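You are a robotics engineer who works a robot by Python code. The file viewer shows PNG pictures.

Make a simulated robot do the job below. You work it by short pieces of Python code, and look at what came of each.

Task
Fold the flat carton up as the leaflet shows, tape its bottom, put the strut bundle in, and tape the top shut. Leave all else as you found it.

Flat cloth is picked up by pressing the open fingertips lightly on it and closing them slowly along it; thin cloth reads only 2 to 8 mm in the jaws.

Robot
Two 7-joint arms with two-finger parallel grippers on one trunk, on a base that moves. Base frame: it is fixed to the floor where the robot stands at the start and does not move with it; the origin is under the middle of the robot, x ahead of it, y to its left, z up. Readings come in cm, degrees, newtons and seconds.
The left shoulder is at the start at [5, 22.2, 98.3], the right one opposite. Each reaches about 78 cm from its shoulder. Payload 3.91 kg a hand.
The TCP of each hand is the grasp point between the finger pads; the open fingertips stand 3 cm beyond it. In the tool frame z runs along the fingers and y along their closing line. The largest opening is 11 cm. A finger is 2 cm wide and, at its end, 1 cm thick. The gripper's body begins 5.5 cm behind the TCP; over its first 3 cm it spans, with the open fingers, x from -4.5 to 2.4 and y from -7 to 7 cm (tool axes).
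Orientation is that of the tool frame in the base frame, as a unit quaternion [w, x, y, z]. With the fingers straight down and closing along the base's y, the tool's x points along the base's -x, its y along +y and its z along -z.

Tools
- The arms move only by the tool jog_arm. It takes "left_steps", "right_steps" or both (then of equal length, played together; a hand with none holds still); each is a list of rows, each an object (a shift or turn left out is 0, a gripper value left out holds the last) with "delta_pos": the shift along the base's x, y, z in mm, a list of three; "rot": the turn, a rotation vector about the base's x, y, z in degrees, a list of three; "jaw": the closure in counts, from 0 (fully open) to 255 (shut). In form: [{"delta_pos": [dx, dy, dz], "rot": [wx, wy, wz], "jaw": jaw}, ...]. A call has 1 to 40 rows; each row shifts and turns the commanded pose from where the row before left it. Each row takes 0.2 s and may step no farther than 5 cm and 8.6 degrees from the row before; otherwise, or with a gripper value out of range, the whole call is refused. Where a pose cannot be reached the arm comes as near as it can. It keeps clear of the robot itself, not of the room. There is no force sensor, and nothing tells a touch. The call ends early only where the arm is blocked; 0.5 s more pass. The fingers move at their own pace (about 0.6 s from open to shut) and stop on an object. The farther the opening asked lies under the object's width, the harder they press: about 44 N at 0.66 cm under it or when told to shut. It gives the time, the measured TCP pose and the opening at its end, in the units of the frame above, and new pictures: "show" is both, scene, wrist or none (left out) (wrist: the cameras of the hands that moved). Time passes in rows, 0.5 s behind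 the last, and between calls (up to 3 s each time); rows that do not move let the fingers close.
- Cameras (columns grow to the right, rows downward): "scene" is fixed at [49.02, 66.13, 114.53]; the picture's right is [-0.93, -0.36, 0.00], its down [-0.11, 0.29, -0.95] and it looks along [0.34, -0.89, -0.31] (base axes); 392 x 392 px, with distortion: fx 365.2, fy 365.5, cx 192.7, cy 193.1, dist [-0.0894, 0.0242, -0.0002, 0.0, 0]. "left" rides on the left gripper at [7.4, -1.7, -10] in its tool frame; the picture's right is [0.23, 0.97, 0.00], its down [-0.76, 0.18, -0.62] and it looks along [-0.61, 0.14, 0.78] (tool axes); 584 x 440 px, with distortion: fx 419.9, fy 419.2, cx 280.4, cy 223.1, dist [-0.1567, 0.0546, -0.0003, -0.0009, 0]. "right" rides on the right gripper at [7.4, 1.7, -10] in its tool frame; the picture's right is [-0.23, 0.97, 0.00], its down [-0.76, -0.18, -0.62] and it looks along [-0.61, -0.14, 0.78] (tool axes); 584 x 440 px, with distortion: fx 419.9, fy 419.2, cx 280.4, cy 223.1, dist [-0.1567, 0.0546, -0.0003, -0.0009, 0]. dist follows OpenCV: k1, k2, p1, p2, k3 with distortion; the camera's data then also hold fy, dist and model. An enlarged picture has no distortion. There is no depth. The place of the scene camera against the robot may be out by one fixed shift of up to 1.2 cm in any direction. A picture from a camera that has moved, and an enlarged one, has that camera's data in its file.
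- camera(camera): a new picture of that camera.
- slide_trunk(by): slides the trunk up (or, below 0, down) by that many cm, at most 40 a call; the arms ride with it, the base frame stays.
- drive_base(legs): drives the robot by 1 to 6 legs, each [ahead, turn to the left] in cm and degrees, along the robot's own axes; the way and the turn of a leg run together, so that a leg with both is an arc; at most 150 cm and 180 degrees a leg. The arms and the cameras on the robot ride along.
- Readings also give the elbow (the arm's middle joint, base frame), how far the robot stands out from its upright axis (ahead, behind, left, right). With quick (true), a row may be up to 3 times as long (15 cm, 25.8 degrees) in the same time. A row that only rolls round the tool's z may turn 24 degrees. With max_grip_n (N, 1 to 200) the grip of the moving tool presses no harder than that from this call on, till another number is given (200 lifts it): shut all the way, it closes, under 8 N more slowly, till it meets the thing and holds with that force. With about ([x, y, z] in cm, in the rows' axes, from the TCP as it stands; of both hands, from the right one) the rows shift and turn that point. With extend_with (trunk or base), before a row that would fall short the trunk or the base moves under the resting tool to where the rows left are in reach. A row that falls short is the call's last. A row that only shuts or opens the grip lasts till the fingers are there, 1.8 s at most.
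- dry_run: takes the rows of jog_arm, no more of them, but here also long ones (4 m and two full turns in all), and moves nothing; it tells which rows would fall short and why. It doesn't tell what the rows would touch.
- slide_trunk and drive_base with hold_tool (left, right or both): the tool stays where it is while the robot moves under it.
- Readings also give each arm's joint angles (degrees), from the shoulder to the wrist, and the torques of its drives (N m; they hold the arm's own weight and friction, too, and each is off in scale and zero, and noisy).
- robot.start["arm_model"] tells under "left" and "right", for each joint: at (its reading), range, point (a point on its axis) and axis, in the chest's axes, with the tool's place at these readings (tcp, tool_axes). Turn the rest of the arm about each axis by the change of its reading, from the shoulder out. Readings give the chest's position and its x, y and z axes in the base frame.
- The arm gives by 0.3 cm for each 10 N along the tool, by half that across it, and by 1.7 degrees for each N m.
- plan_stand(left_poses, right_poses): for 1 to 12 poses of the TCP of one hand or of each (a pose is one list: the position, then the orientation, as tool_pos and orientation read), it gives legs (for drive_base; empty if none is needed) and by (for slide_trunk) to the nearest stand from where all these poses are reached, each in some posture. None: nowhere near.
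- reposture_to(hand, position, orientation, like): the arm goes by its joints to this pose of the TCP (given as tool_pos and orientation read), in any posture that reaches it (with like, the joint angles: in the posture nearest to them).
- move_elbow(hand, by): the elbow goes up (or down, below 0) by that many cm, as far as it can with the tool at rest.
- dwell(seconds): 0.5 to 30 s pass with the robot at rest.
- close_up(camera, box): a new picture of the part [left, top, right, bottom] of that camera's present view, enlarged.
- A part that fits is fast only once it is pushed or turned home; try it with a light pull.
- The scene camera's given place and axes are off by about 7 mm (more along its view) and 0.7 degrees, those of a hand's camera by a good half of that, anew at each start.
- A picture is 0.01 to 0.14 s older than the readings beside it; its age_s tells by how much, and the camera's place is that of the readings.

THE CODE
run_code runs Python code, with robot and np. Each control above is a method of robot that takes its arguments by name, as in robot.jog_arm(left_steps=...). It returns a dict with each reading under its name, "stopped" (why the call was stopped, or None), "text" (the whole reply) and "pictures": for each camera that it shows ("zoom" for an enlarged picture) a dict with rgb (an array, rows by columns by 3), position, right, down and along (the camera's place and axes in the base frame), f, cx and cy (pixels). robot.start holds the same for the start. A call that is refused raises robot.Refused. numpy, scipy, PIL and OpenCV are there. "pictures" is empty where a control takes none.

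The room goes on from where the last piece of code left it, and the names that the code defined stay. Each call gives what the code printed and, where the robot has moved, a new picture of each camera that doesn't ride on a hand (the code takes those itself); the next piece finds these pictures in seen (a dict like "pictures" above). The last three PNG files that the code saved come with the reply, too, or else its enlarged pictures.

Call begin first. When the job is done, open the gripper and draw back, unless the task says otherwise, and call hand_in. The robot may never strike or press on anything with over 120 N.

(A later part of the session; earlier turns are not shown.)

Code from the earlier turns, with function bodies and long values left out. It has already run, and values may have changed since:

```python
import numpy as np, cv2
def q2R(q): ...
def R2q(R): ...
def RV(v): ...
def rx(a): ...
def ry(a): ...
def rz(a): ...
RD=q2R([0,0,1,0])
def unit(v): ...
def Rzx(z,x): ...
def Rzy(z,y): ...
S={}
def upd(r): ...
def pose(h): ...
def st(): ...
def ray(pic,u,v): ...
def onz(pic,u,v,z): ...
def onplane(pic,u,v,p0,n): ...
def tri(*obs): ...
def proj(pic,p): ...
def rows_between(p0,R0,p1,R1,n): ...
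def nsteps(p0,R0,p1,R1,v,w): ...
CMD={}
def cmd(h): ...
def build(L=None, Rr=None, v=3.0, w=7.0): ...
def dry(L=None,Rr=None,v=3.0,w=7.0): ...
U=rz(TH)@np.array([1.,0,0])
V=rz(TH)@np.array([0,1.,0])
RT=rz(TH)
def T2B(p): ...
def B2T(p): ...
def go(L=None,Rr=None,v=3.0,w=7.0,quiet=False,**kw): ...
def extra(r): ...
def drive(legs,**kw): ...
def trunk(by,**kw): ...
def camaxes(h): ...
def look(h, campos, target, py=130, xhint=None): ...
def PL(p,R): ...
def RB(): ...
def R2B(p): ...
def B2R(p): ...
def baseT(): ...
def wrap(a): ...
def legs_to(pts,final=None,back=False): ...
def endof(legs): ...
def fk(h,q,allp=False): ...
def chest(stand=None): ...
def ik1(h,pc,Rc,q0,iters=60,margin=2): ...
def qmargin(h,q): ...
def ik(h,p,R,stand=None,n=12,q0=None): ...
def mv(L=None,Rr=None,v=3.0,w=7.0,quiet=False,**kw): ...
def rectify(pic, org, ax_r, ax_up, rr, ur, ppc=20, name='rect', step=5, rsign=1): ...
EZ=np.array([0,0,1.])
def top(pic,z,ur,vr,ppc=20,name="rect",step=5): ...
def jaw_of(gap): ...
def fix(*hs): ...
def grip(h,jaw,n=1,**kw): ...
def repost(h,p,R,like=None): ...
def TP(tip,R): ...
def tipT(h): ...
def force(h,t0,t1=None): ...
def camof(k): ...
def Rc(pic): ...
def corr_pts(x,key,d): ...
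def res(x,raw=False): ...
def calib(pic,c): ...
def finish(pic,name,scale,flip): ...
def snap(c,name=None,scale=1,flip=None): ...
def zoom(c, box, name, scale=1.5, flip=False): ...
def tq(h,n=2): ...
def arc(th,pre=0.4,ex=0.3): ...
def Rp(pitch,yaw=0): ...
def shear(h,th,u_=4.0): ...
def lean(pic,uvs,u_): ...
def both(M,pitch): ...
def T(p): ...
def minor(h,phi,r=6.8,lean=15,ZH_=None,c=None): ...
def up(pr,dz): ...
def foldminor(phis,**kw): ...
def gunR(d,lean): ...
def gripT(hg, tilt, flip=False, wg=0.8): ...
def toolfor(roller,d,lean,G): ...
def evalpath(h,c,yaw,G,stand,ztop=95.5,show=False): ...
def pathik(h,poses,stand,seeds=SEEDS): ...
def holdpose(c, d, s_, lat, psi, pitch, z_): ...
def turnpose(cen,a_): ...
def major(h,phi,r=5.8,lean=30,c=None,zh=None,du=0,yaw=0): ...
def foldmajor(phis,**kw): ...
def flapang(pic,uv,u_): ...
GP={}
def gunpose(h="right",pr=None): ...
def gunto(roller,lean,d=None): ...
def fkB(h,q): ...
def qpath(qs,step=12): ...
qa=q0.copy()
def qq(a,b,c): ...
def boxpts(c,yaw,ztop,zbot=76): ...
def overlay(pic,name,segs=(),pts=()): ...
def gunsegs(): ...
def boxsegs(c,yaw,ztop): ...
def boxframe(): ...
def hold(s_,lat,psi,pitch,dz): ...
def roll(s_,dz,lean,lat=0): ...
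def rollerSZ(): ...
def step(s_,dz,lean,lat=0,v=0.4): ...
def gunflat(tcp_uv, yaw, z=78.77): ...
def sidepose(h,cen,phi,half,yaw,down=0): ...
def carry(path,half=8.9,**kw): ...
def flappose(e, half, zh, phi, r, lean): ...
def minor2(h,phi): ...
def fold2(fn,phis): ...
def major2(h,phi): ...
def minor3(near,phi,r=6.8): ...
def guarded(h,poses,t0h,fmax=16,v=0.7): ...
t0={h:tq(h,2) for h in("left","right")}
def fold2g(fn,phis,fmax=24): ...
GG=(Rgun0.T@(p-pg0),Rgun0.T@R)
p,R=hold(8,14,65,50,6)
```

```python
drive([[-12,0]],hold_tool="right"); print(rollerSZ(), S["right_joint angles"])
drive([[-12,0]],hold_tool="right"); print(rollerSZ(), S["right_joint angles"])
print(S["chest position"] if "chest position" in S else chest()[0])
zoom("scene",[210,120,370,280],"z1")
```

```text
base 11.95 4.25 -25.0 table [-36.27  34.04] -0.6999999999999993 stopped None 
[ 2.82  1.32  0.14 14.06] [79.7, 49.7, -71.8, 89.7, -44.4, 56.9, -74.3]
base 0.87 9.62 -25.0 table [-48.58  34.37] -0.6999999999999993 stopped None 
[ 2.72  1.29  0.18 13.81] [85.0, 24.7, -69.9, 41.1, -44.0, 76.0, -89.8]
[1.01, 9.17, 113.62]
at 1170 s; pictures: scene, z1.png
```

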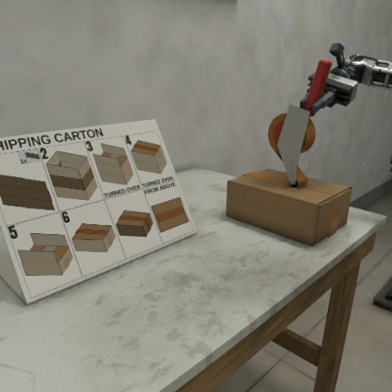

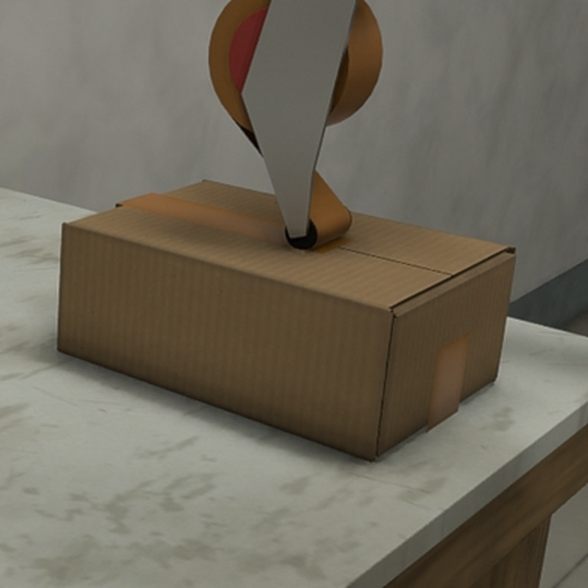

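```python
print(B2T(pose("left")[0]), S["left_joint angles"])
for tgt in ([hold(6,12,65,50,6)],[hold(6,12,65,50,6),hold(5,6.9,62,47,1.5)],[hold(6,12,65,50,6),hold(6,6.9,60,45,1.5),hold(6,6.9,60,45,-1.2)]):
    out,cur=build(tgt,None,4.5,8)
    print(robot.dry_run(left_steps=out["left"])["text"][:300])
```

```text
[-14.84  40.14  95.64] [108.2, 52.1, -118.3, 140.2, 63.7, -36.9, 36.2]
every row is in reach
every row is in reach
every row is in reach
at 1170 s; pictures: scene
```

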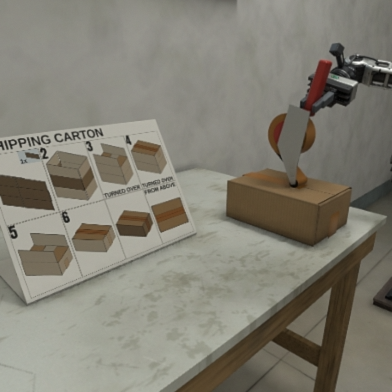

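```python
mv(L=[hold(6,13,62,47,6)],v=3,w=6)
mv(L=[hold(6,6.9,60,45,1.5)],v=1.5,w=4)
fix("left")
print(rollerSZ(), S["left_joint angles"])
zoom("scene",[210,120,370,280],"z1")
snap("left","l1")
```

```text
left at [ 57.27 -11.37  95.41] err [-0.27 -0.16  0.17] rot err [ 0.1   0.27 -0.15] gap 4.05
left at [ 54.83 -16.59  90.67] err [-0.12  0.11 -0.02] rot err [-0.12 -0.39 -0.27] gap 4.05
left at [ 54.9  -16.87  90.67] err [-0.05 -0.17 -0.02] rot err [0.12 0.46 0.25] gap 4.05
[ 2.7   1.3   0.12 13.76] [86.8, 20.3, -103.5, 70.2, 104.9, -31.4, -17.2]
at 1175 s; pictures: scene, z1.png, l1.png
```

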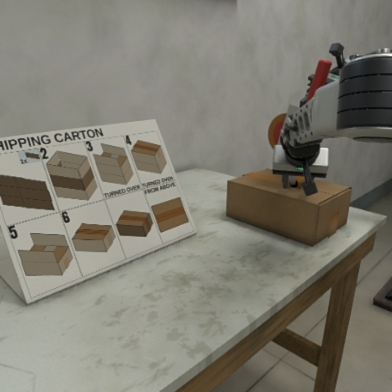

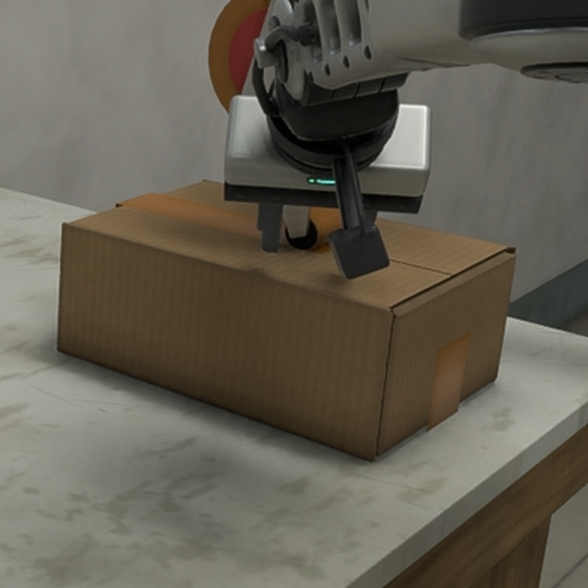

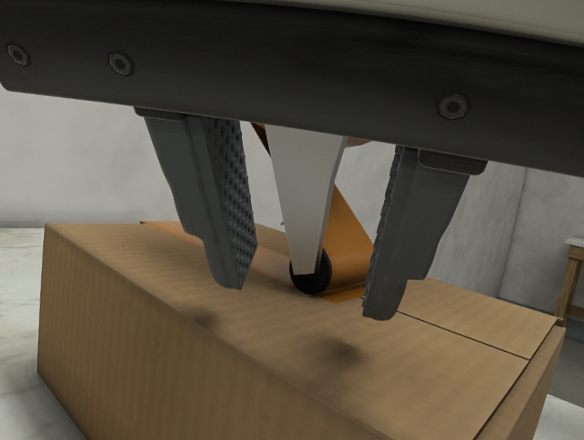

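```python
t0["left"]=tq("left",3)
for dz in (0.3,-0.3,-0.7,-1.0):
    go(L=[hold(6,6.9,60,45,dz)],v=0.4,w=3,quiet=True)
    F=force("left",t0["left"]); print(dz,F.round(1),B2T(pose("left")[0]).round(2))
    if F[2]>15: break
CMD.pop("right",None)
t0["right"]=tq("right",3)
step(2.8,0.95,14,lat=0.0)
snap("left","l1")
```

```text
0.3 [-1.   1.4  1.1] [11.71 32.46 89.51]
-0.3 [-0.6 -1.6  5.1] [11.74 32.37 89.32]
-0.7 [ 2.3 -2.6  9.5] [11.73 32.53 89.24]
-1.0 [ 0.3 -1.2 14.2] [11.78 32.51 89.22]
cmd [ 2.8   0.95 14.  ] got [ 2.64  1.25  0.02 14.4 ] dlean 0.4 Fr [-2.3 -1.1  7.8] Fl [ 0.8 -0.5 13.8] 2.18
at 1181 s; pictures: scene, l1.png
```

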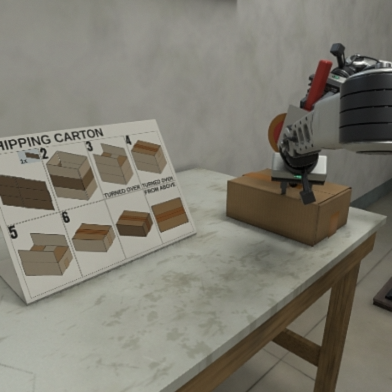

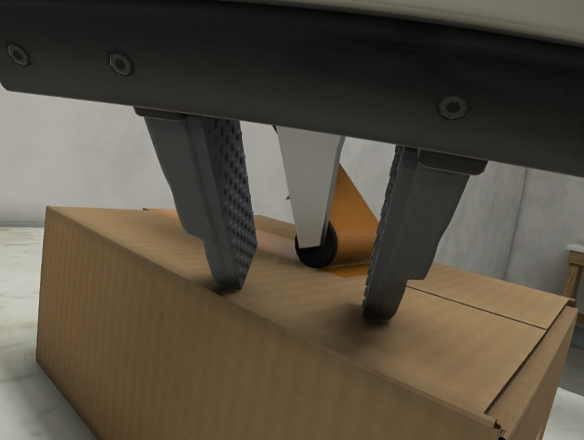

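```python
go(L=[hold(6,6.9,60,45,-1.2)],v=0.4,w=3,quiet=True)
for a in [(3.8,.95,18),(6,.92,25),(8.5,.9,33),(11,.88,42)]:
    m,Fr=step(*a,lat=0.0,v=0.6)
    if abs(m[3]-a[2])>3: print("too much"); break
snap("left","l1")
zoom("scene",[270,130,370,230],"z1")
```

```text
cmd [ 3.8   0.95 18.  ] got [ 3.55  1.35  0.19 19.04] dlean 1.0 Fr [1.2 2.  9.7] Fl [ 3.8 -3.2 12.7] 2.18
cmd [ 6.    0.92 25.  ] got [ 5.56  1.15  0.2  26.28] dlean 1.3 Fr [ 2.7  3.2 11.4] Fl [ 3.  -2.4 13.2] 2.18
cmd [ 8.5  0.9 33. ] got [ 7.9   1.32  0.1  34.45] dlean 1.4 Fr [ 3.5  5.8 12.9] Fl [ 2.3 -1.5 13. ] 2.18
cmd [11.    0.88 42.  ] got [10.42  1.16  0.11 43.33] dlean 1.3 Fr [ 6.1  9.3 15.1] Fl [ 5.3 -4.4 12.4] 2.18
at 1189 s; pictures: scene, l1.png, z1.png
```

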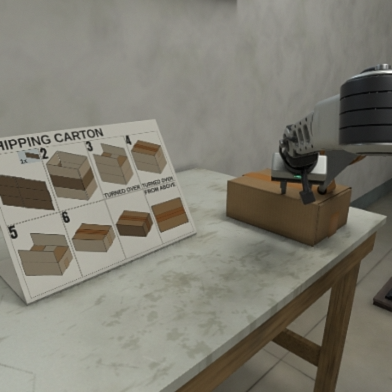

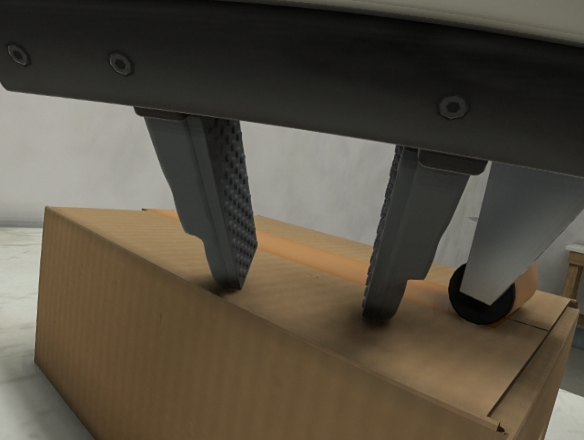

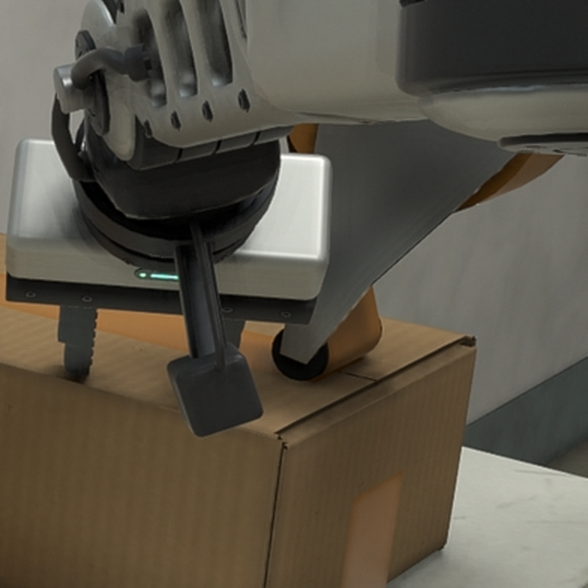

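```python
for a in [(12.2,.95,47),(13.0,1.0,50),(13.6,1.05,52),(14.2,0.9,55)]:
    m,Fr=step(*a,lat=0.0,v=0.4)
    if abs(m[3]-a[2])>2.5: print("too much"); break
snap("left","l1")
zoom("scene",[305,160,375,230],"z1")
```

```text
cmd [12.2   0.95 47.  ] got [11.83  1.22  0.12 48.15] dlean 1.2 Fr [ 6.   9.4 15.6] Fl [ 0.1 -0.2 15. ] 2.18
cmd [13.  1. 50.] got [12.65  1.12  0.1  51.06] dlean 1.1 Fr [ 8.8 12.  14.9] Fl [ 1.8 -1.7 14.3] 2.18
cmd [13.6   1.05 52.  ] got [13.4   1.    0.13 52.43] dlean 0.4 Fr [ 9.6 14.5 15.3] Fl [ 2.2 -1.4 13.6] 2.18
cmd [14.2  0.9 55. ] got [13.84  0.8  -0.08 55.08] dlean 0.1 Fr [10.7 14.  10.5] Fl [ 4.1 -3.7 13.4] 2.18
at 1195 s; pictures: scene, l1.png, z1.png
```

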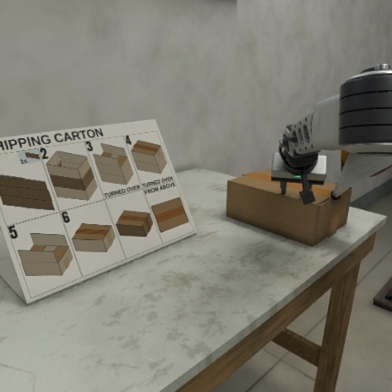

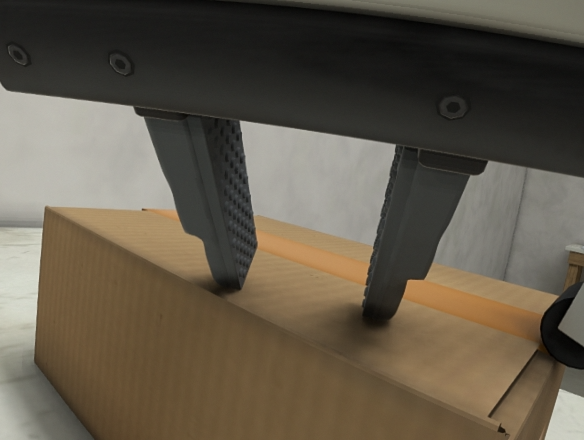

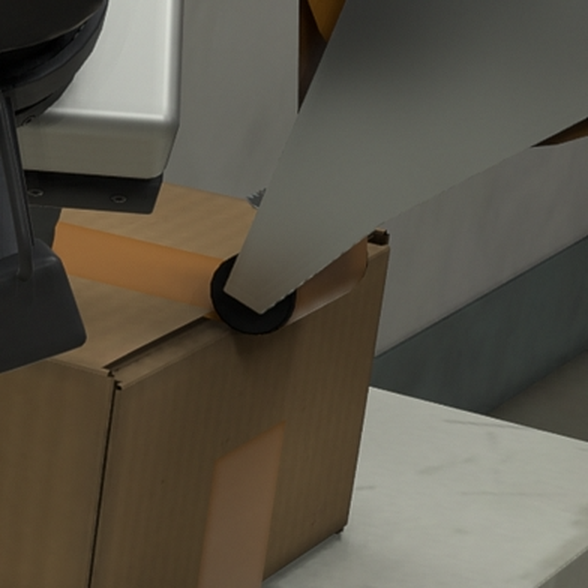

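```python
for a in [(14.7,.55,56),(15.0,0.05,57),(15.1,-0.6,57),(15.0,-1.3,57)]:
    m,Fr=step(*a,lat=0.0,v=0.4)
    if abs(m[3]-a[2])>2.5: print("too much"); break
zoom("scene",[305,160,375,230],"z1")
snap("left","l1")
```

```text
cmd [14.7   0.55 56.  ] got [14.42  0.45 -0.07 56.09] dlean 0.1 Fr [11.6 13.5 10.9] Fl [ 2.  -1.4 14.5] 2.18
cmd [15.    0.05 57.  ] got [14.65 -0.03 -0.05 57.44] dlean 0.4 Fr [17.5 20.3  9.7] Fl [ 2.  -2.3 14.1] 2.18
cmd [15.1 -0.6 57. ] got [14.78 -0.66  0.01 57.26] dlean 0.3 Fr [17.1 20.   9.6] Fl [ 2.3 -2.2 13.7] 2.18
cmd [15.  -1.3 57. ] got [14.69 -1.29  0.05 57.28] dlean 0.3 Fr [16.9 18.   9.3] Fl [ 2.6 -2.6 13.9] 2.18
at 1199 s; pictures: scene, z1.png, l1.png
```

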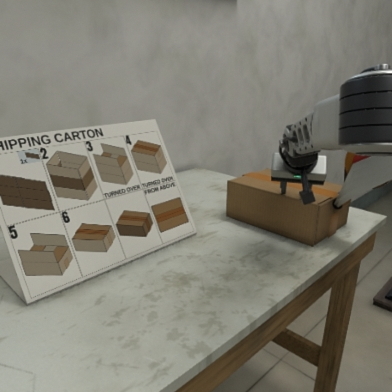

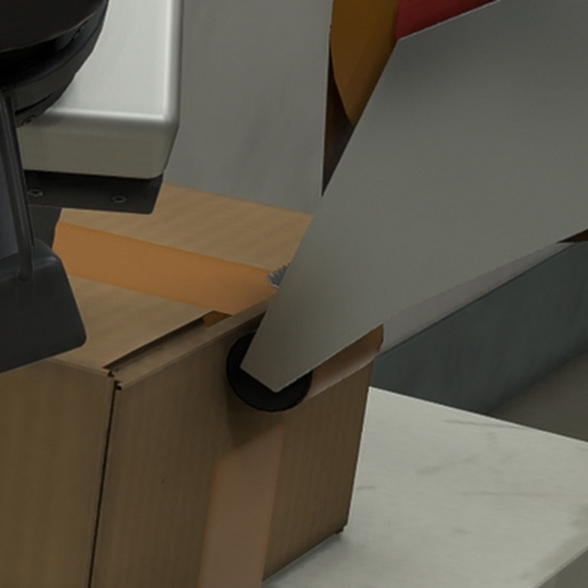

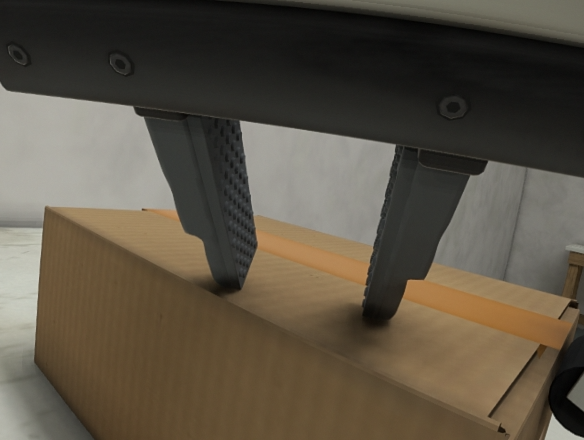

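```python
t0["right"]=tq("right",3)
for a in [(14.7,-1.3,57),(14.45,-1.3,57),(14.2,-1.3,57),(14.0,-1.3,57)]:
    m,Fr=step(*a,lat=0.0,v=0.3)
    if m[3]-a[2]<-1.0 or Fr[0]<-6: print("contact"); break
zoom("scene",[305,160,375,230],"z1")
```

```text
cmd [14.7 -1.3 57. ] got [14.66 -1.53  0.31 56.69] dlean -0.3 Fr [-4.6 -3.5 -0.1] Fl [ 1.2 -1.2 14.6] 2.18
cmd [14.45 -1.3  57.  ] got [14.67 -1.76  0.18 56.  ] dlean -1.0 Fr [-5.5  0.1 -2.4] Fl [ 3.2 -2.4 13.3] 2.18
cmd [14.2 -1.3 57. ] got [14.55 -1.86  0.26 55.41] dlean -1.6 Fr [-8.7 -2.3 -3. ] Fl [ 2.2 -1.4 13.8] 2.18
contact
at 1201 s; pictures: scene, z1.png
```

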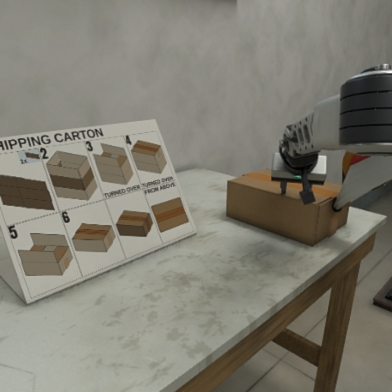

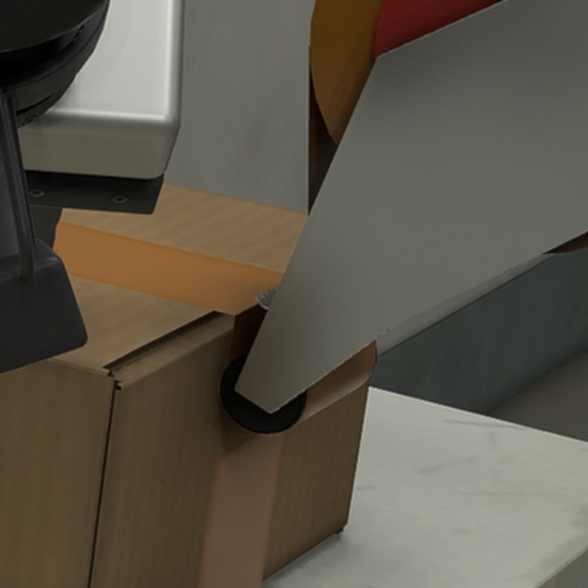

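```python
for a in [(14.25,-2.0,58),(14.25,-3.0,58),(14.25,-4.0,58),(14.25,-5.0,58)]:
    m,Fr=step(*a,lat=-0.1,v=0.4)
    if abs(m[3]-a[2])>3: print("too much"); break
zoom("scene",[305,170,375,240],"z1")
snap("left","l1")
```

```text
cmd [14.25 -2.   58.  ] got [14.59 -2.64  0.18 56.6 ] dlean -1.4 Fr [-4.9  1.2 -2.2] Fl [ 0.2 -0.6 14.2] 2.18
cmd [14.25 -3.   58.  ] got [14.57 -3.4  -0.03 56.93] dlean -1.1 Fr [-3.6  0.5 -2.8] Fl [ 4.2 -3.  12.3] 2.18
cmd [14.25 -4.   58.  ] got [14.64 -4.63  0.21 56.75] dlean -1.2 Fr [-4.8  0.3 -2.1] Fl [ 3.4 -2.9 13. ] 2.18
cmd [14.25 -5.   58.  ] got [14.48 -5.55  0.03 56.69] dlean -1.3 Fr [-2.4  4.2 -4.3] Fl [ 2.1 -1.6 14.1] 2.18
at 1205 s; pictures: scene, z1.png, l1.png
```

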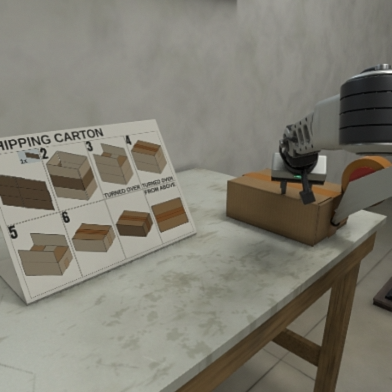

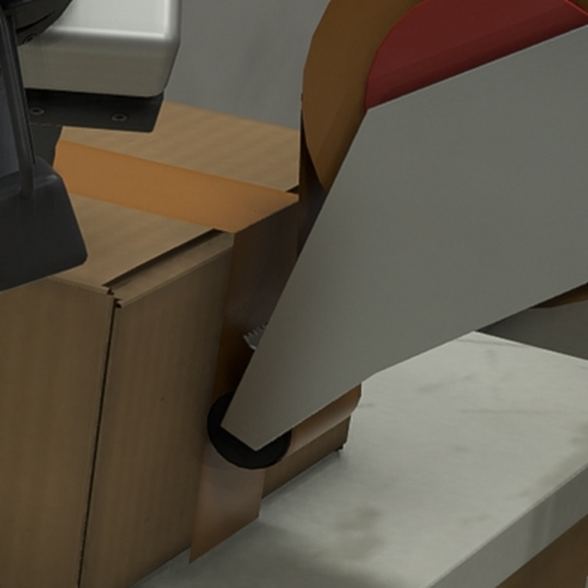

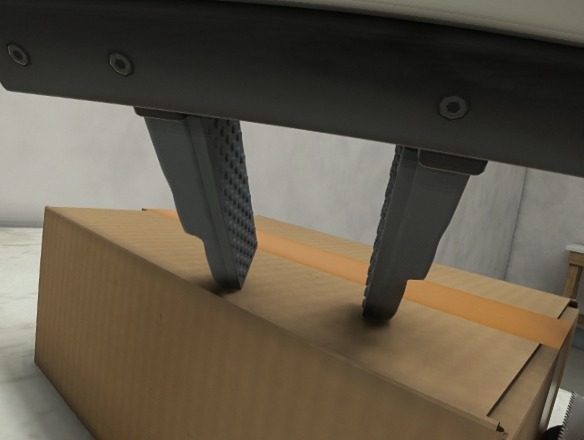

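```python
for a in [(14.7,-5.3,54),(15.0,-5.45,48),(15.3,-5.5,42),(15.3,-5.5,38)]:
    m,Fr=step(*a,lat=-0.05,v=0.4)
    if abs(m[3]-a[2])>2.5: print("too much"); break
zoom("scene",[305,170,375,240],"z1")
```

```text
cmd [14.7 -5.3 54. ] got [14.59 -5.56 -0.1  53.78] dlean -0.2 Fr [-3.3 -2.4 -1.6] Fl [ 1.7 -2.3 13.7] 2.18
cmd [15.   -5.45 48.  ] got [14.49 -5.45  0.03 48.37] dlean 0.4 Fr [-3.  -3.9  0.3] Fl [ 2.5 -2.6 13.9] 2.18
cmd [15.3 -5.5 42. ] got [14.9  -5.42  0.06 42.17] dlean 0.2 Fr [-6.3 -7.4 -0.3] Fl [ 3.5 -3.2 12.6] 2.18
cmd [15.3 -5.5 38. ] got [14.82 -5.41  0.07 38.59] dlean 0.6 Fr [-6.3 -6.8 -1.4] Fl [ 3.  -3.3 13.3] 2.18
at 1210 s; pictures: scene, z1.png
```

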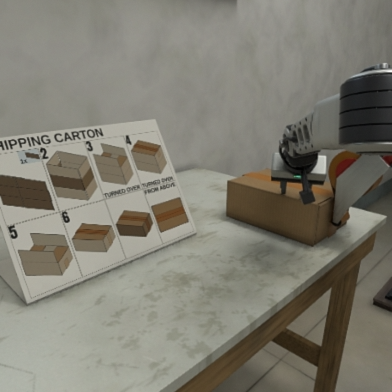

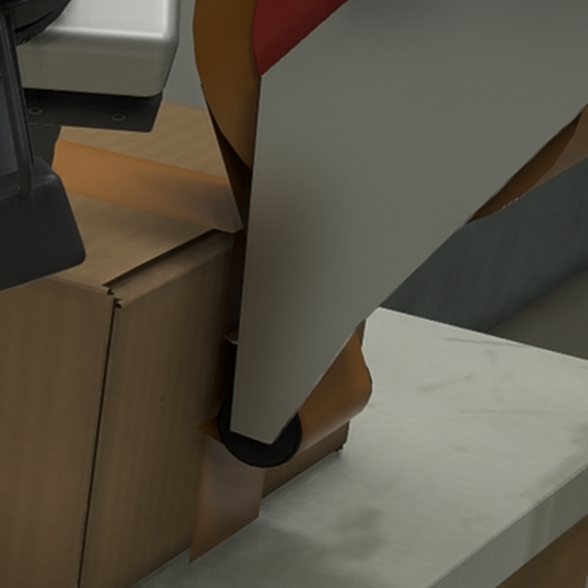

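```python
t0["right"]=tq("right",3)
for a in [(15.0,-5.5,38),(14.7,-5.5,38),(14.45,-5.5,38),(14.2,-5.5,38)]:
    m,Fr=step(*a,lat=-0.05,v=0.3)
    if m[3]-a[2]<-1.3 or Fr[0]<-7: print("contact"); break
zoom("scene",[305,170,375,240],"z1")
```

```text
cmd [15.  -5.5 38. ] got [14.78 -5.54  0.07 38.06] dlean 0.1 Fr [-2.3 -3.1 -0.3] Fl [ 3.  -2.7 13.9] 2.18
cmd [14.7 -5.5 38. ] got [14.56 -5.58  0.   37.7 ] dlean -0.3 Fr [-5.4 -2.8 -0.3] Fl [ 4.2 -3.2 12.6] 2.18
cmd [14.45 -5.5  38.  ] got [14.73 -5.67 -0.14 37.05] dlean -0.9 Fr [-6.3 -2.5  0.1] Fl [ 2.7 -2.3 13.6] 2.18
cmd [14.2 -5.5 38. ] got [14.75 -5.8  -0.02 36.52] dlean -1.5 Fr [-10.3  -4.6   1.2] Fl [ 3.1 -2.5 13.2] 2.18
contact
at 1213 s; pictures: scene, z1.png
```

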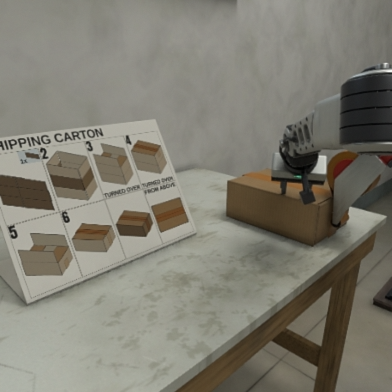

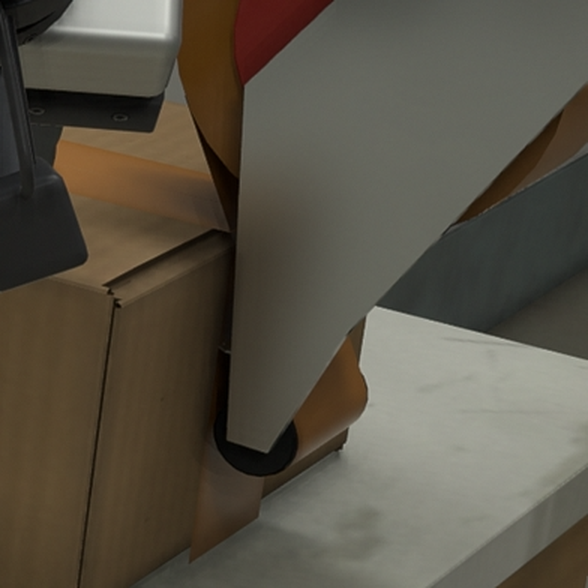

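```python
for a in [(15.2,-5.5,38),(16.3,-5.5,38)]:
    m,Fr=step(*a,lat=-0.05,v=0.4)
zoom("scene",[305,170,375,240],"z1")
```

```text
cmd [15.2 -5.5 38. ] got [15.   -5.55  0.11 38.33] dlean 0.3 Fr [-0.6 -1.2  0.3] Fl [ 4.8 -3.7 12.4] 2.18
cmd [16.3 -5.5 38. ] got [15.94 -5.57 -0.   38.27] dlean 0.3 Fr [-1.8 -2.7  2.3] Fl [ 3.7 -3.4 13.2] 2.18
at 1215 s; pictures: scene, z1.png
```

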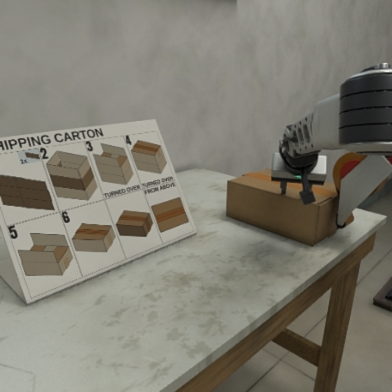

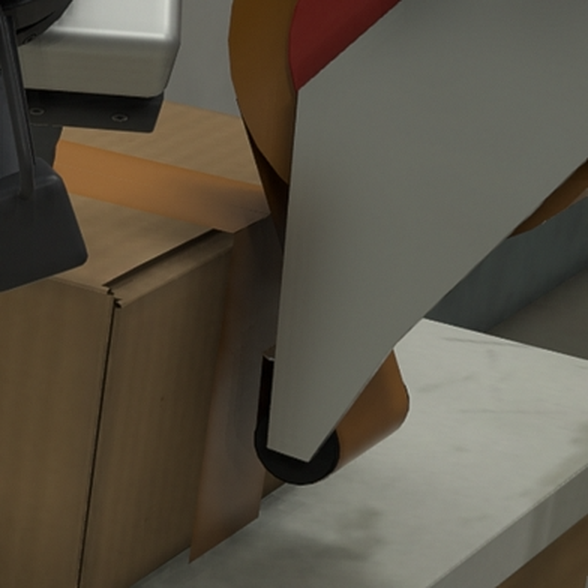

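```python
step(18,-4,35,v=0.8)
zoom("scene",[305,170,375,240],"z1")
step(19,1,25,v=1.5)
step(19,6,10,v=2)
zoom("scene",[305,170,375,240],"z2")
```

```text
cmd [18 -4 35] got [18.02 -4.06  0.31 35.07] dlean 0.1 Fr [-3.7 -5.1  3. ] Fl [ 4.8 -4.5 12.5] 2.18
cmd [19  1 25] got [18.73  0.98  0.08 25.67] dlean 0.7 Fr [-6.7 -7.9  0.7] Fl [ 3.1 -3.  13.8] 2.18
cmd [19  6 10] got [18.39  5.77  0.15 10.37] dlean 0.4 Fr [ -9.1 -11.   -4.6] Fl [ 3.4 -3.2 13.5] 2.18
at 1219 s; pictures: scene, z1.png, z2.png
```

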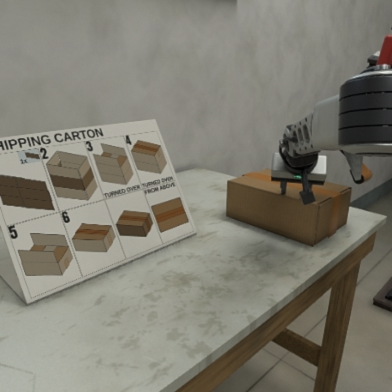

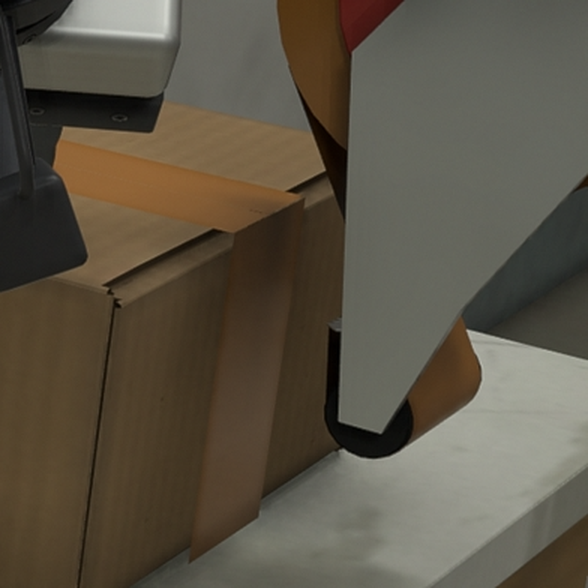

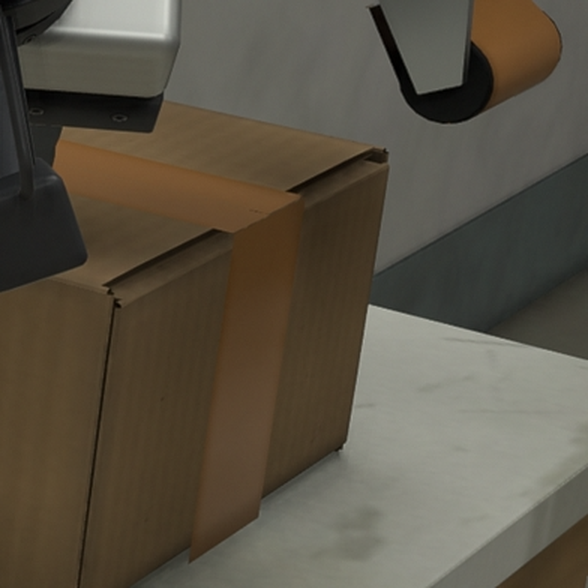

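```python
mv(L=[hold(6,6.9,60,45,1.5)],v=1,w=3)
mv(L=[hold(8,16,62,47,7)],v=2.5,w=5)
upd(robot.dwell(seconds=2))
snap("left","l1")
zoom("scene",[210,120,370,280],"z1")
```

```text
left at [ 55.06 -16.89  90.66] err [ 0.11 -0.19 -0.03] rot err [0.13 0.31 0.32] gap 4.06
left at [57.13 -8.05 96.08] err [ 0.18 -0.39 -0.16] rot err [0.14 0.35 0.26] gap 4.06
at 1224 s; pictures: scene, l1.png, z1.png
```

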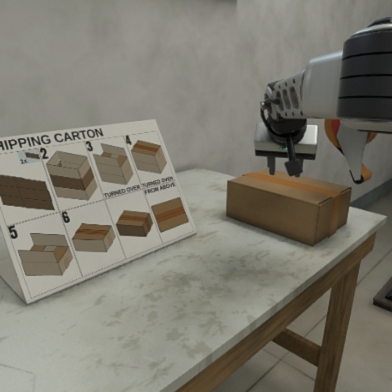

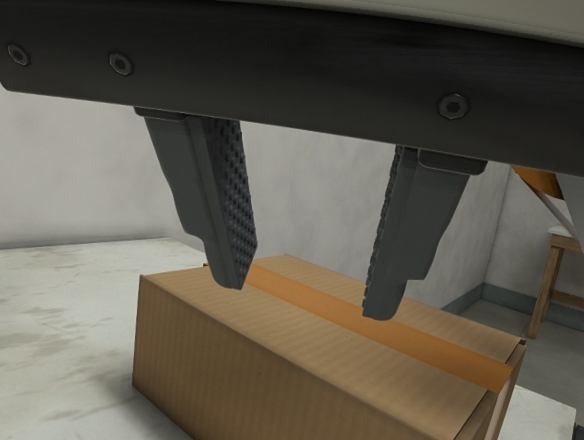

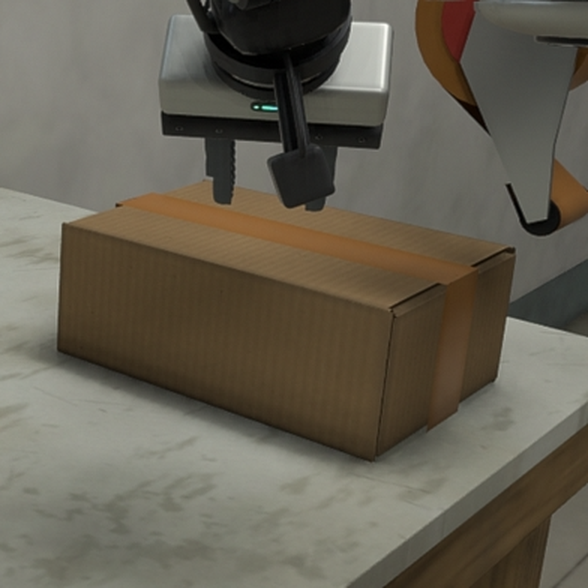

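```python
zoom("scene",[0,115,200,315],"z1",scale=2.2)
zoom("scene",[60,180,200,280],"z2",scale=2.0)
print(S["right_joint angles"], GG, GP.shape if hasattr(GP,"shape") else GP)
```

```text
[84.0, 51.8, -68.3, 94.2, -45.2, 60.1, -62.3] (array([19.82, -3.22,  0.97]), array([[ 0.91,  0.01, -0.42],
       [ 0.01, -1.  , -0.  ],
       [-0.42, -0.  , -0.91]])) {'roller': array([18.66, 96.81, 81.43]), 'hub': array([14.22, 85.54, 81.62]), 'tooth': array([16.33, 95.32, 81.32]), 'bladeback': array([17.36, 94.68, 81.34]), 'hstart': array([17.8 , 79.84, 80.24]), 'leaf': array([28.57, 89.17, 76.36])}
at 1224 s; pictures: z1.png, z2.png
```

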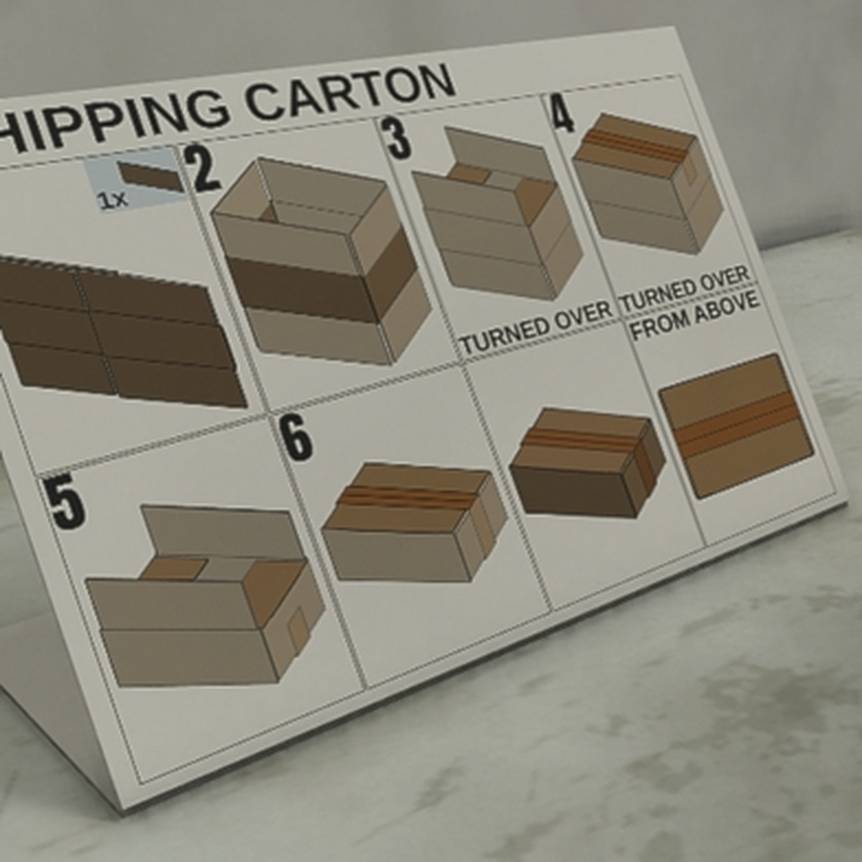

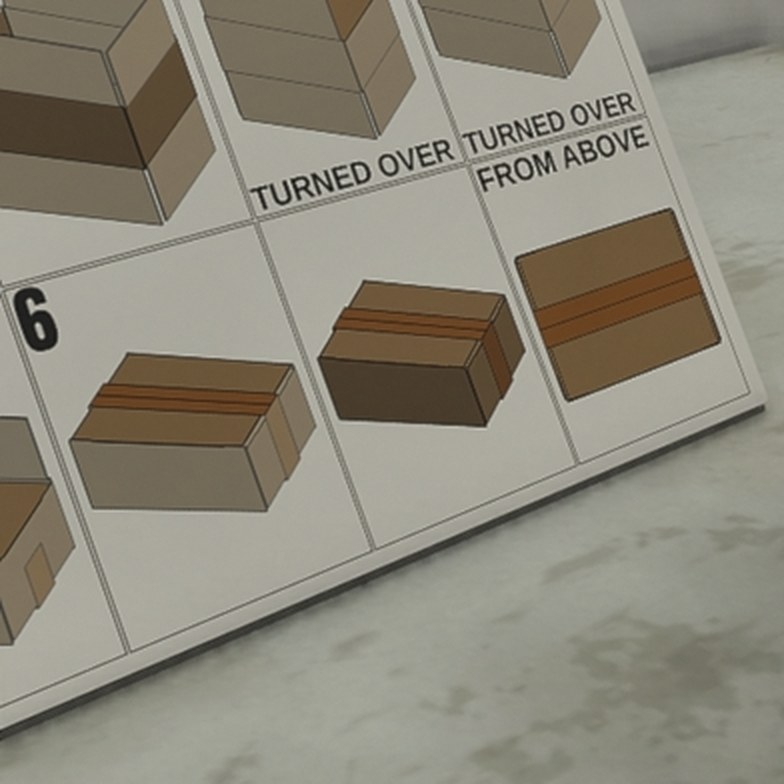

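```python
print(qa)
p,R=pose("left"); print(B2T(p), B2R(p))
mv(L=[(p+EZ*6-U*8+V*8,R)],v=3,w=6)
trunk(120-chest()[0][2])
print(chest()[0])
p,R=pose("left"); print("left",B2T(p),B2R(p))
q0=np.array(S["right_joint angles"])
QS2=[q0,qq(-55,45,-50),qq(-10,20,-50),qq(-10,-20,-50),qq(30,-30,-50),qq(100,-55,-50),np.array([99.9,48,-72.8,86,114.8,-97,-50])]
for q in qpath(QS2,20):
    pr=fkB("right",q); g0,Rg_=gunpose(pr=pr)
    print(q.round(0),"tcp",B2T(pr[0]).round(0),"roller",B2T(g0).round(0),"hend",B2T(g0+Rg_@np.array([29,-3,0])).round(0))
print(S["left_elbow"] if "left_elbow" in S else [k for k in S])
```

```text
[ 85.   55.  -70.   90.  114.8 -99.7 -50. ]
[ 9.97 41.41 96.08] [58.44  7.75 96.08]
left at [ 53.1    2.23 101.98] err [-0.03 -0.29 -0.1 ] rot err [0.03 0.03 0.07] gap 4.06
chest [0.94, 9.02, 119.67] stopped None 
[  0.94   9.02 119.67]
left [  2.11  49.1  109.22] [ 50.49  15.34 109.22]
[ 85.  55. -70.  90. -55.  45. -50.] tcp [  8.  17. 120.] roller [  9.  20. 100.] hend [  6.  18. 129.]
[ 85.  55. -70.  90. -40.  37. -50.] tcp [  8.  18. 124.] roller [  8.  26. 106.] hend [  7.  17. 133.]
[ 85.  55. -70.  90. -25.  28. -50.] tcp [  9.  18. 128.] roller [  8.  31. 112.] hend [  8.  14. 136.]
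[ 85.  55. -70.  90. -10.  20. -50.] tcp [ 10.  17. 131.] roller [  8.  33. 119.] hend [ 11.  11. 138.]
[ 85.  55. -70.  90. -10.   0. -50.] tcp [ 14.  12. 132.] roller [ 18.  29. 122.] hend [ 13.   5. 138.]
[ 85.  55. -70.  90. -10. -20. -50.] tcp [ 17.   6. 132.] roller [ 26.  22. 124.] hend [ 13.  -1. 138.]
[ 85.  55. -70.  90.  10. -25. -50.] tcp [ 18.   5. 129.] roller [ 25.  23. 125.] hend [ 15.  -3. 134.]
[ 85.  55. -70.  90.  30. -30. -50.] tcp [ 18.   5. 126.] roller [ 24.  24. 125.] hend [ 16.  -4. 128.]
[ 85.  55. -70.  90.  48. -36. -50.] tcp [ 17.   5. 122.] roller [ 24.  24. 124.] hend [ 16.  -4. 123.]
[ 85.  55. -70.  90.  65. -42. -50.] tcp [ 16.   7. 119.] roller [ 22.  26. 123.] hend [ 15.  -2. 118.]
[ 85.  55. -70.  90.  82. -49. -50.] tcp [ 13.  10. 116.] roller [ 20.  28. 122.] hend [ 12.   1. 114.]
[ 85.  55. -70.  90. 100. -55. -50.] tcp [  9.  13. 115.] roller [ 16.  30. 122.] hend [  8.   4. 111.]
[ 90.  53. -71.  89. 105. -69. -50.] tcp [  6.  14. 116.] roller [ 12.  32. 121.] hend [  6.   5. 113.]
[ 95.  50. -72.  87. 110. -83. -50.] tcp [  3.  14. 117.] roller [  7.  34. 119.] hend [  3.   5. 115.]
[100.  48. -73.  86. 115. -97. -50.] tcp [ -1.  14. 119.] roller [  1.  34. 119.] hend [ -0.   5. 118.]
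[40.97, 41.06, 122.93]
at 1227 s; pictures: scene
```

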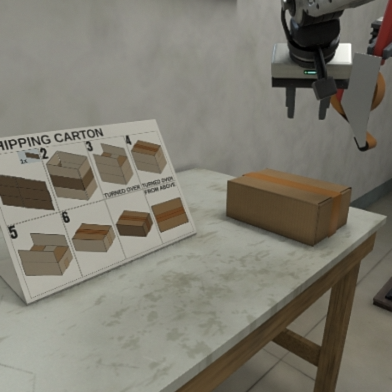

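```python
p,R=pose("left")
mv(L=[(p-U*8+V*13,R)],v=3,w=6)
qa[:4]=[92,52,-80,88]
q0=np.array(S["right_joint angles"])
QS2=[q0,qq(-55,45,-50),qq(-10,20,-50),qq(-10,-20,-50),qq(30,-30,-50),qq(100,-55,-50),np.array([99.9,48,-72.8,86,114.8,-97,-50])]
for a,b in zip(QS2[:3],QS2[1:4]):
    wps=[fkB("right",q) for q in qpath([a,b],8)]
    print("min roller z",min(gunpose(pr=w_)[0][2] for w_ in wps))
    mv(Rr=wps,v=3,w=7)
    print(b,S["right_joint angles"])
```

```text
left at [ 51.12  17.05 109.52] err [-0.07 -0.27  0.3 ] rot err [ 0.03 -0.03 -0.08] gap 4.06
min roller z 98.2192663333521
right at [ 46.48 -27.67 118.37] err [0.04 0.08 0.07] rot err [ 0.35 -0.11  0.31] gap 2.18
[ 92.  52. -80.  88. -55.  45. -50.] [87.6, 51.6, -73.3, 88.3, -58.9, 47.5, -47.9]
min roller z 100.45195095277641
right at [ 48.92 -28.16 129.06] err [-0.03  0.28  0.16] rot err [ 0.05 -0.23  0.25] gap 2.18
[ 92.  52. -80.  88. -10.  20. -50.] [79.7, 49.9, -62.1, 88.8, -36.6, 23.1, -30.2]
min roller z 117.0569404389339
right at [ 51.13 -40.94 131.4 ] err [-0.06 -0.09  0.07] rot err [0.11 0.03 0.19] gap 2.18
[ 92.  52. -80.  88. -10. -20. -50.] [106.9, 51.9, -101.5, 88.4, -23.0, -23.0, -25.6]
at 1236 s; pictures: scene
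```

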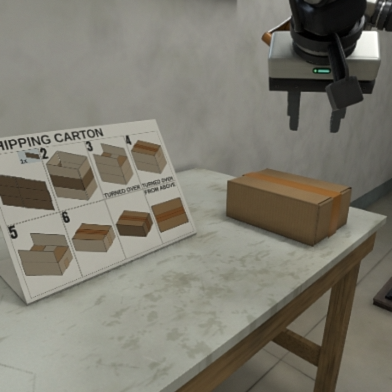

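```python
for a,b in zip(QS2[3:6],QS2[4:7]):
    wps=[fkB("right",q) for q in qpath([a,b],8)]
    print("min roller z",min(gunpose(pr=w_)[0][2] for w_ in wps))
    mv(Rr=wps,v=3,w=7)
    print(b,S["right_joint angles"])
g0,Rg_=gunpose(); print(B2T(g0), (RT.T@Rg_).round(2))
snap("right","r1")
```

```text
min roller z 121.64669181518722
right at [ 51.23 -42.69 125.2 ] err [-0.16  0.1  -0.1 ] rot err [-0.16 -0.26 -0.12] gap 2.18
[ 92.  52. -80.  88.  30. -30. -50.] [112.7, 51.1, -110.4, 88.8, 17.5, -24.8, -21.2]
min roller z 119.00351421073967
right at [ 45.92 -32.8  114.1 ] err [-0.11  0.04  0.4 ] rot err [-0.11 -0.49 -0.18] gap 2.18
[ 92.  52. -80.  88. 100. -55. -50.] [113.4, 51.3, -110.3, 88.8, 116.9, -42.2, -55.0]
min roller z 118.27723593225907
right at [ 35.59 -28.47 119.03] err [-0.14 -0.    0.  ] rot err [-0.26 -0.43 -0.09] gap 2.18
[ 99.9  48.  -72.8  86.  114.8 -97.  -50. ] [124.2, 48.2, -108.8, 86.4, 132.0, -82.8, -59.3]
[  0.59  33.95 118.5 ] [[ 0.07  1.   -0.05]
 [-1.    0.07 -0.02]
 [-0.01  0.05  1.  ]]
at 1245 s; pictures: scene, r1.png
```

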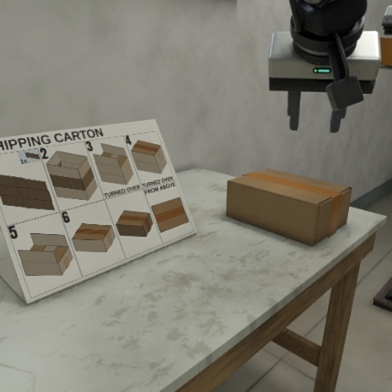

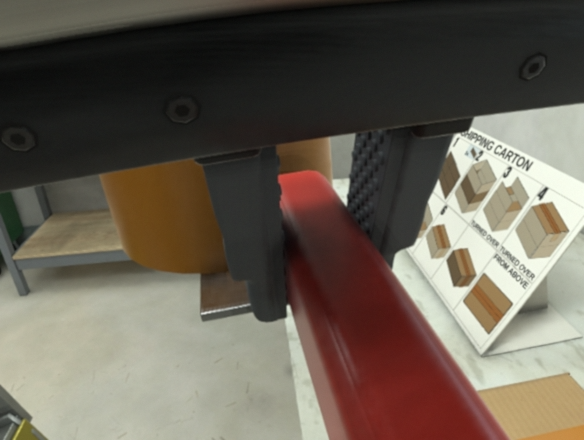

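```python
p,R=pose("right"); print(B2R(p))
mv(Rr=[(R2B([30,-48,118]),R)],v=3,w=6)
print(S["right_joint angles"])
p,R=pose("left"); print(B2R(p), (RT.T@R).round(2), S["left_joint angles"])
print(legs_to([(-27,14)],0))
```

```text
[ 47.54 -19.85 119.03]
right at [  7.68 -46.74 118.06] err [-0.11 -0.17  0.06] rot err [ 0.16 -0.28 -0.4 ] gap 2.18
[103.5, 95.7, -75.4, 91.3, 118.2, -116.0, -86.7]
[ 42.38  27.98 109.55] [[-0.35  0.88  0.32]
 [ 0.64  0.48 -0.6 ]
 [-0.68 -0.01 -0.73]] [70.7, 84.1, -65.4, 113.4, 115.3, -60.2, -37.8]
[[0, -42.68290143967741], [29.661195667100625, 0], [0, 43.3829014396774]]
at 1249 s; pictures: scene
```

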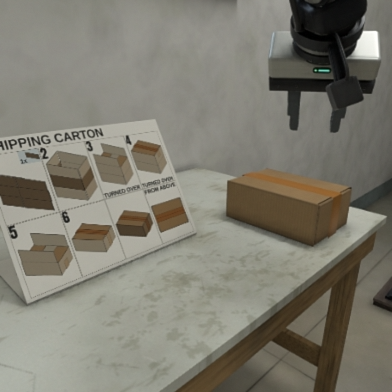

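```python
drive(legs_to([(-27,14)],0))
print(B2T(pose("left")[0]),S["left_joint angles"])
for yaw in (-90,-120,-150,90,120,150,180):
    for tcp in ((42,24,99),):
        R=RT@rz(yaw)@RD
        s_=ik("left",T2B(tcp),R,n=8)
        print(yaw,tcp,[(round(x[0]),x[1].round(0).tolist()) for x in s_[:2]])
```

```text
base 12.2 -18.35 -24.5 table [-26.74  13.54] -0.1999999999999993 stopped None 
[ 15.21  41.93 109.52] [69.9, 84.2, -65.5, 113.7, 114.7, -59.3, -37.4]
-90 (42, 24, 99) []
-120 (42, 24, 99) []
-150 (42, 24, 99) []
90 (42, 24, 99) []
120 (42, 24, 99) []
150 (42, 24, 99) []
180 (42, 24, 99) []
at 1255 s; pictures: scene
```

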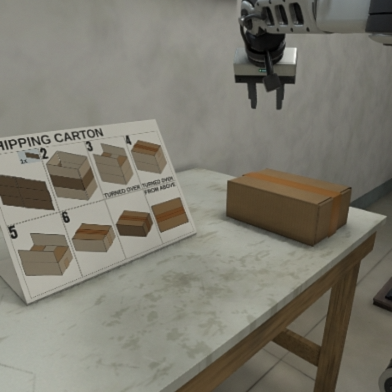

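```python
tgt=np.array([31.9,23.9,83.0])
res=[]
camp=np.array([7.4,-1.7,-10]); cr=np.array([0.23,0.97,0]); cd=np.array([-0.76,0.18,-0.62]); ca=np.array([-0.61,0.14,0.78])
for yaw in (-90,-120,-150,90,120,150,180):
  for pit in (0,10,20,30):
    for tu in (34,38,42,46):
      for tv in (24,):
        for tz in (94,):
            Rt=ry(-pit)@rz(yaw)@RD; tcp=np.array([tu,tv,tz],float)
            cam=tcp+Rt@camp; dl=Rt.T@(tgt-cam); x=280+420*(dl@cr)/(dl@ca); y=223+420*(dl@cd)/(dl@ca)
            if not(10<x<570 and 10<y<430): continue
            if cam[0]<39: continue
            s_=ik("left",T2B(tcp),RT@Rt,n=4)
            if s_: res.append((cam[0],yaw,pit,tu,round(x),round(y),round(s_[0][0]),s_[0][1].round(0).tolist()))
res.sort(key=lambda r:-r[0])
for r in res[:20]: print(r)
print((ry(-20)@RD)[:,2])
```

```text
(np.float64(43.551095595621035), 180, 10, 38, 250, 218, 14, [80.0, -3.0, -84.0, 17.0, 77.0, -73.0, -158.0])
(np.float64(43.40858798800485), 180, 30, 42, 225, 355, 29, [77.0, 6.0, -87.0, 37.0, 63.0, -56.0, -141.0])
(np.float64(43.28612159321678), 150, 30, 42, 350, 353, 2, [80.0, 6.0, -96.0, 37.0, 70.0, -53.0, -170.0])
(np.float64(41.81387840678323), -150, 30, 42, 99, 318, 29, [77.0, 6.0, -86.0, 37.0, 62.0, -56.0, -112.0])
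(np.float64(41.7376587697184), -150, 10, 38, 185, 192, 15, [80.0, -3.0, -83.0, 17.0, 76.0, -73.0, -128.0])
(np.float64(41.53352396055904), 180, 20, 38, 244, 254, 31, [78.0, 10.0, -86.0, 45.0, 68.0, -67.0, -141.0])
(np.float64(41.479293994002425), 120, 30, 42, 477, 309, 21, [68.0, 3.0, -57.0, 37.0, 37.0, -63.0, 151.0])
(np.float64(41.4006401363967), 150, 20, 38, 327, 252, 32, [87.0, 9.0, -110.0, 45.0, -91.0, 58.0, 11.0])
(np.float64(41.4), 180, 0, 34, 272, 120, 24, [77.0, 1.0, -75.0, 28.0, -109.0, 86.0, 26.0])
(np.float64(41.35718341379502), 120, 10, 38, 383, 185, 15, [77.0, -4.0, -62.0, 17.0, 55.0, -76.0, 140.0])
(np.float64(41.25858798800485), 150, 0, 34, 292, 119, 6, [68.0, -17.0, 19.0, 28.0, -24.0, -94.0, 156.0])
(np.float64(39.803162681060655), -150, 20, 38, 164, 224, 33, [78.0, 10.0, -85.0, 45.0, 67.0, -67.0, -111.0])
(np.float64(39.558587988004845), -150, 0, 34, 253, 112, 25, [80.0, 2.0, -84.0, 28.0, 80.0, -83.0, -123.0])
(np.float64(39.551095595621035), 180, 10, 34, 264, 156, 32, [78.0, 12.0, -86.0, 51.0, 73.0, -76.0, -140.0])
(np.float64(39.44011732194511), 120, 20, 38, 406, 217, 19, [69.0, 7.0, -61.0, 45.0, 46.0, -75.0, 153.0])
(np.float64(39.411831949839154), 150, 10, 34, 301, 154, 2, [93.0, 9.0, -120.0, 51.0, 105.0, -62.0, -170.0])
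(np.float64(39.40858798800485), 180, 30, 38, 238, 291, 39, [77.0, 16.0, -89.0, 59.0, 57.0, -61.0, -128.0])
(np.float64(39.28612159321678), 150, 30, 38, 335, 289, 14, [78.0, 16.0, -91.0, 59.0, 58.0, -60.0, -158.0])
(np.float64(39.17224318643355), 120, 0, 34, 309, 108, 3, [92.0, -20.0, 144.0, 28.0, 39.0, 70.0, -57.0])
[ 0.34  0.   -0.94]
at 1255 s; pictures: none, as the robot has not moved
```

```python
W=[(T2B([22,30,106]),RT@ry(-20)@rz(-90)@RD),(T2B([30,24,103]),RT@ry(-30)@rz(-135)@RD),(T2B([38,24,100]),RT@ry(-30)@rz(-175)@RD),(T2B([42,24,94]),RT@ry(-28)@rz(-175)@RD)]
mv(L=W,v=3,w=7)
print(S["left_joint angles"])
pic=snap("left","l1",flip=False)
```

```text
left at [ 79.16 -37.1   94.03] err [0.   0.01 0.03] rot err [-0.3   0.18 -0.  ] gap 4.06
[78.8, 4.0, -90.7, 32.2, 69.8, -55.7, -139.9]
at 1260 s; pictures: scene, l1.png
```

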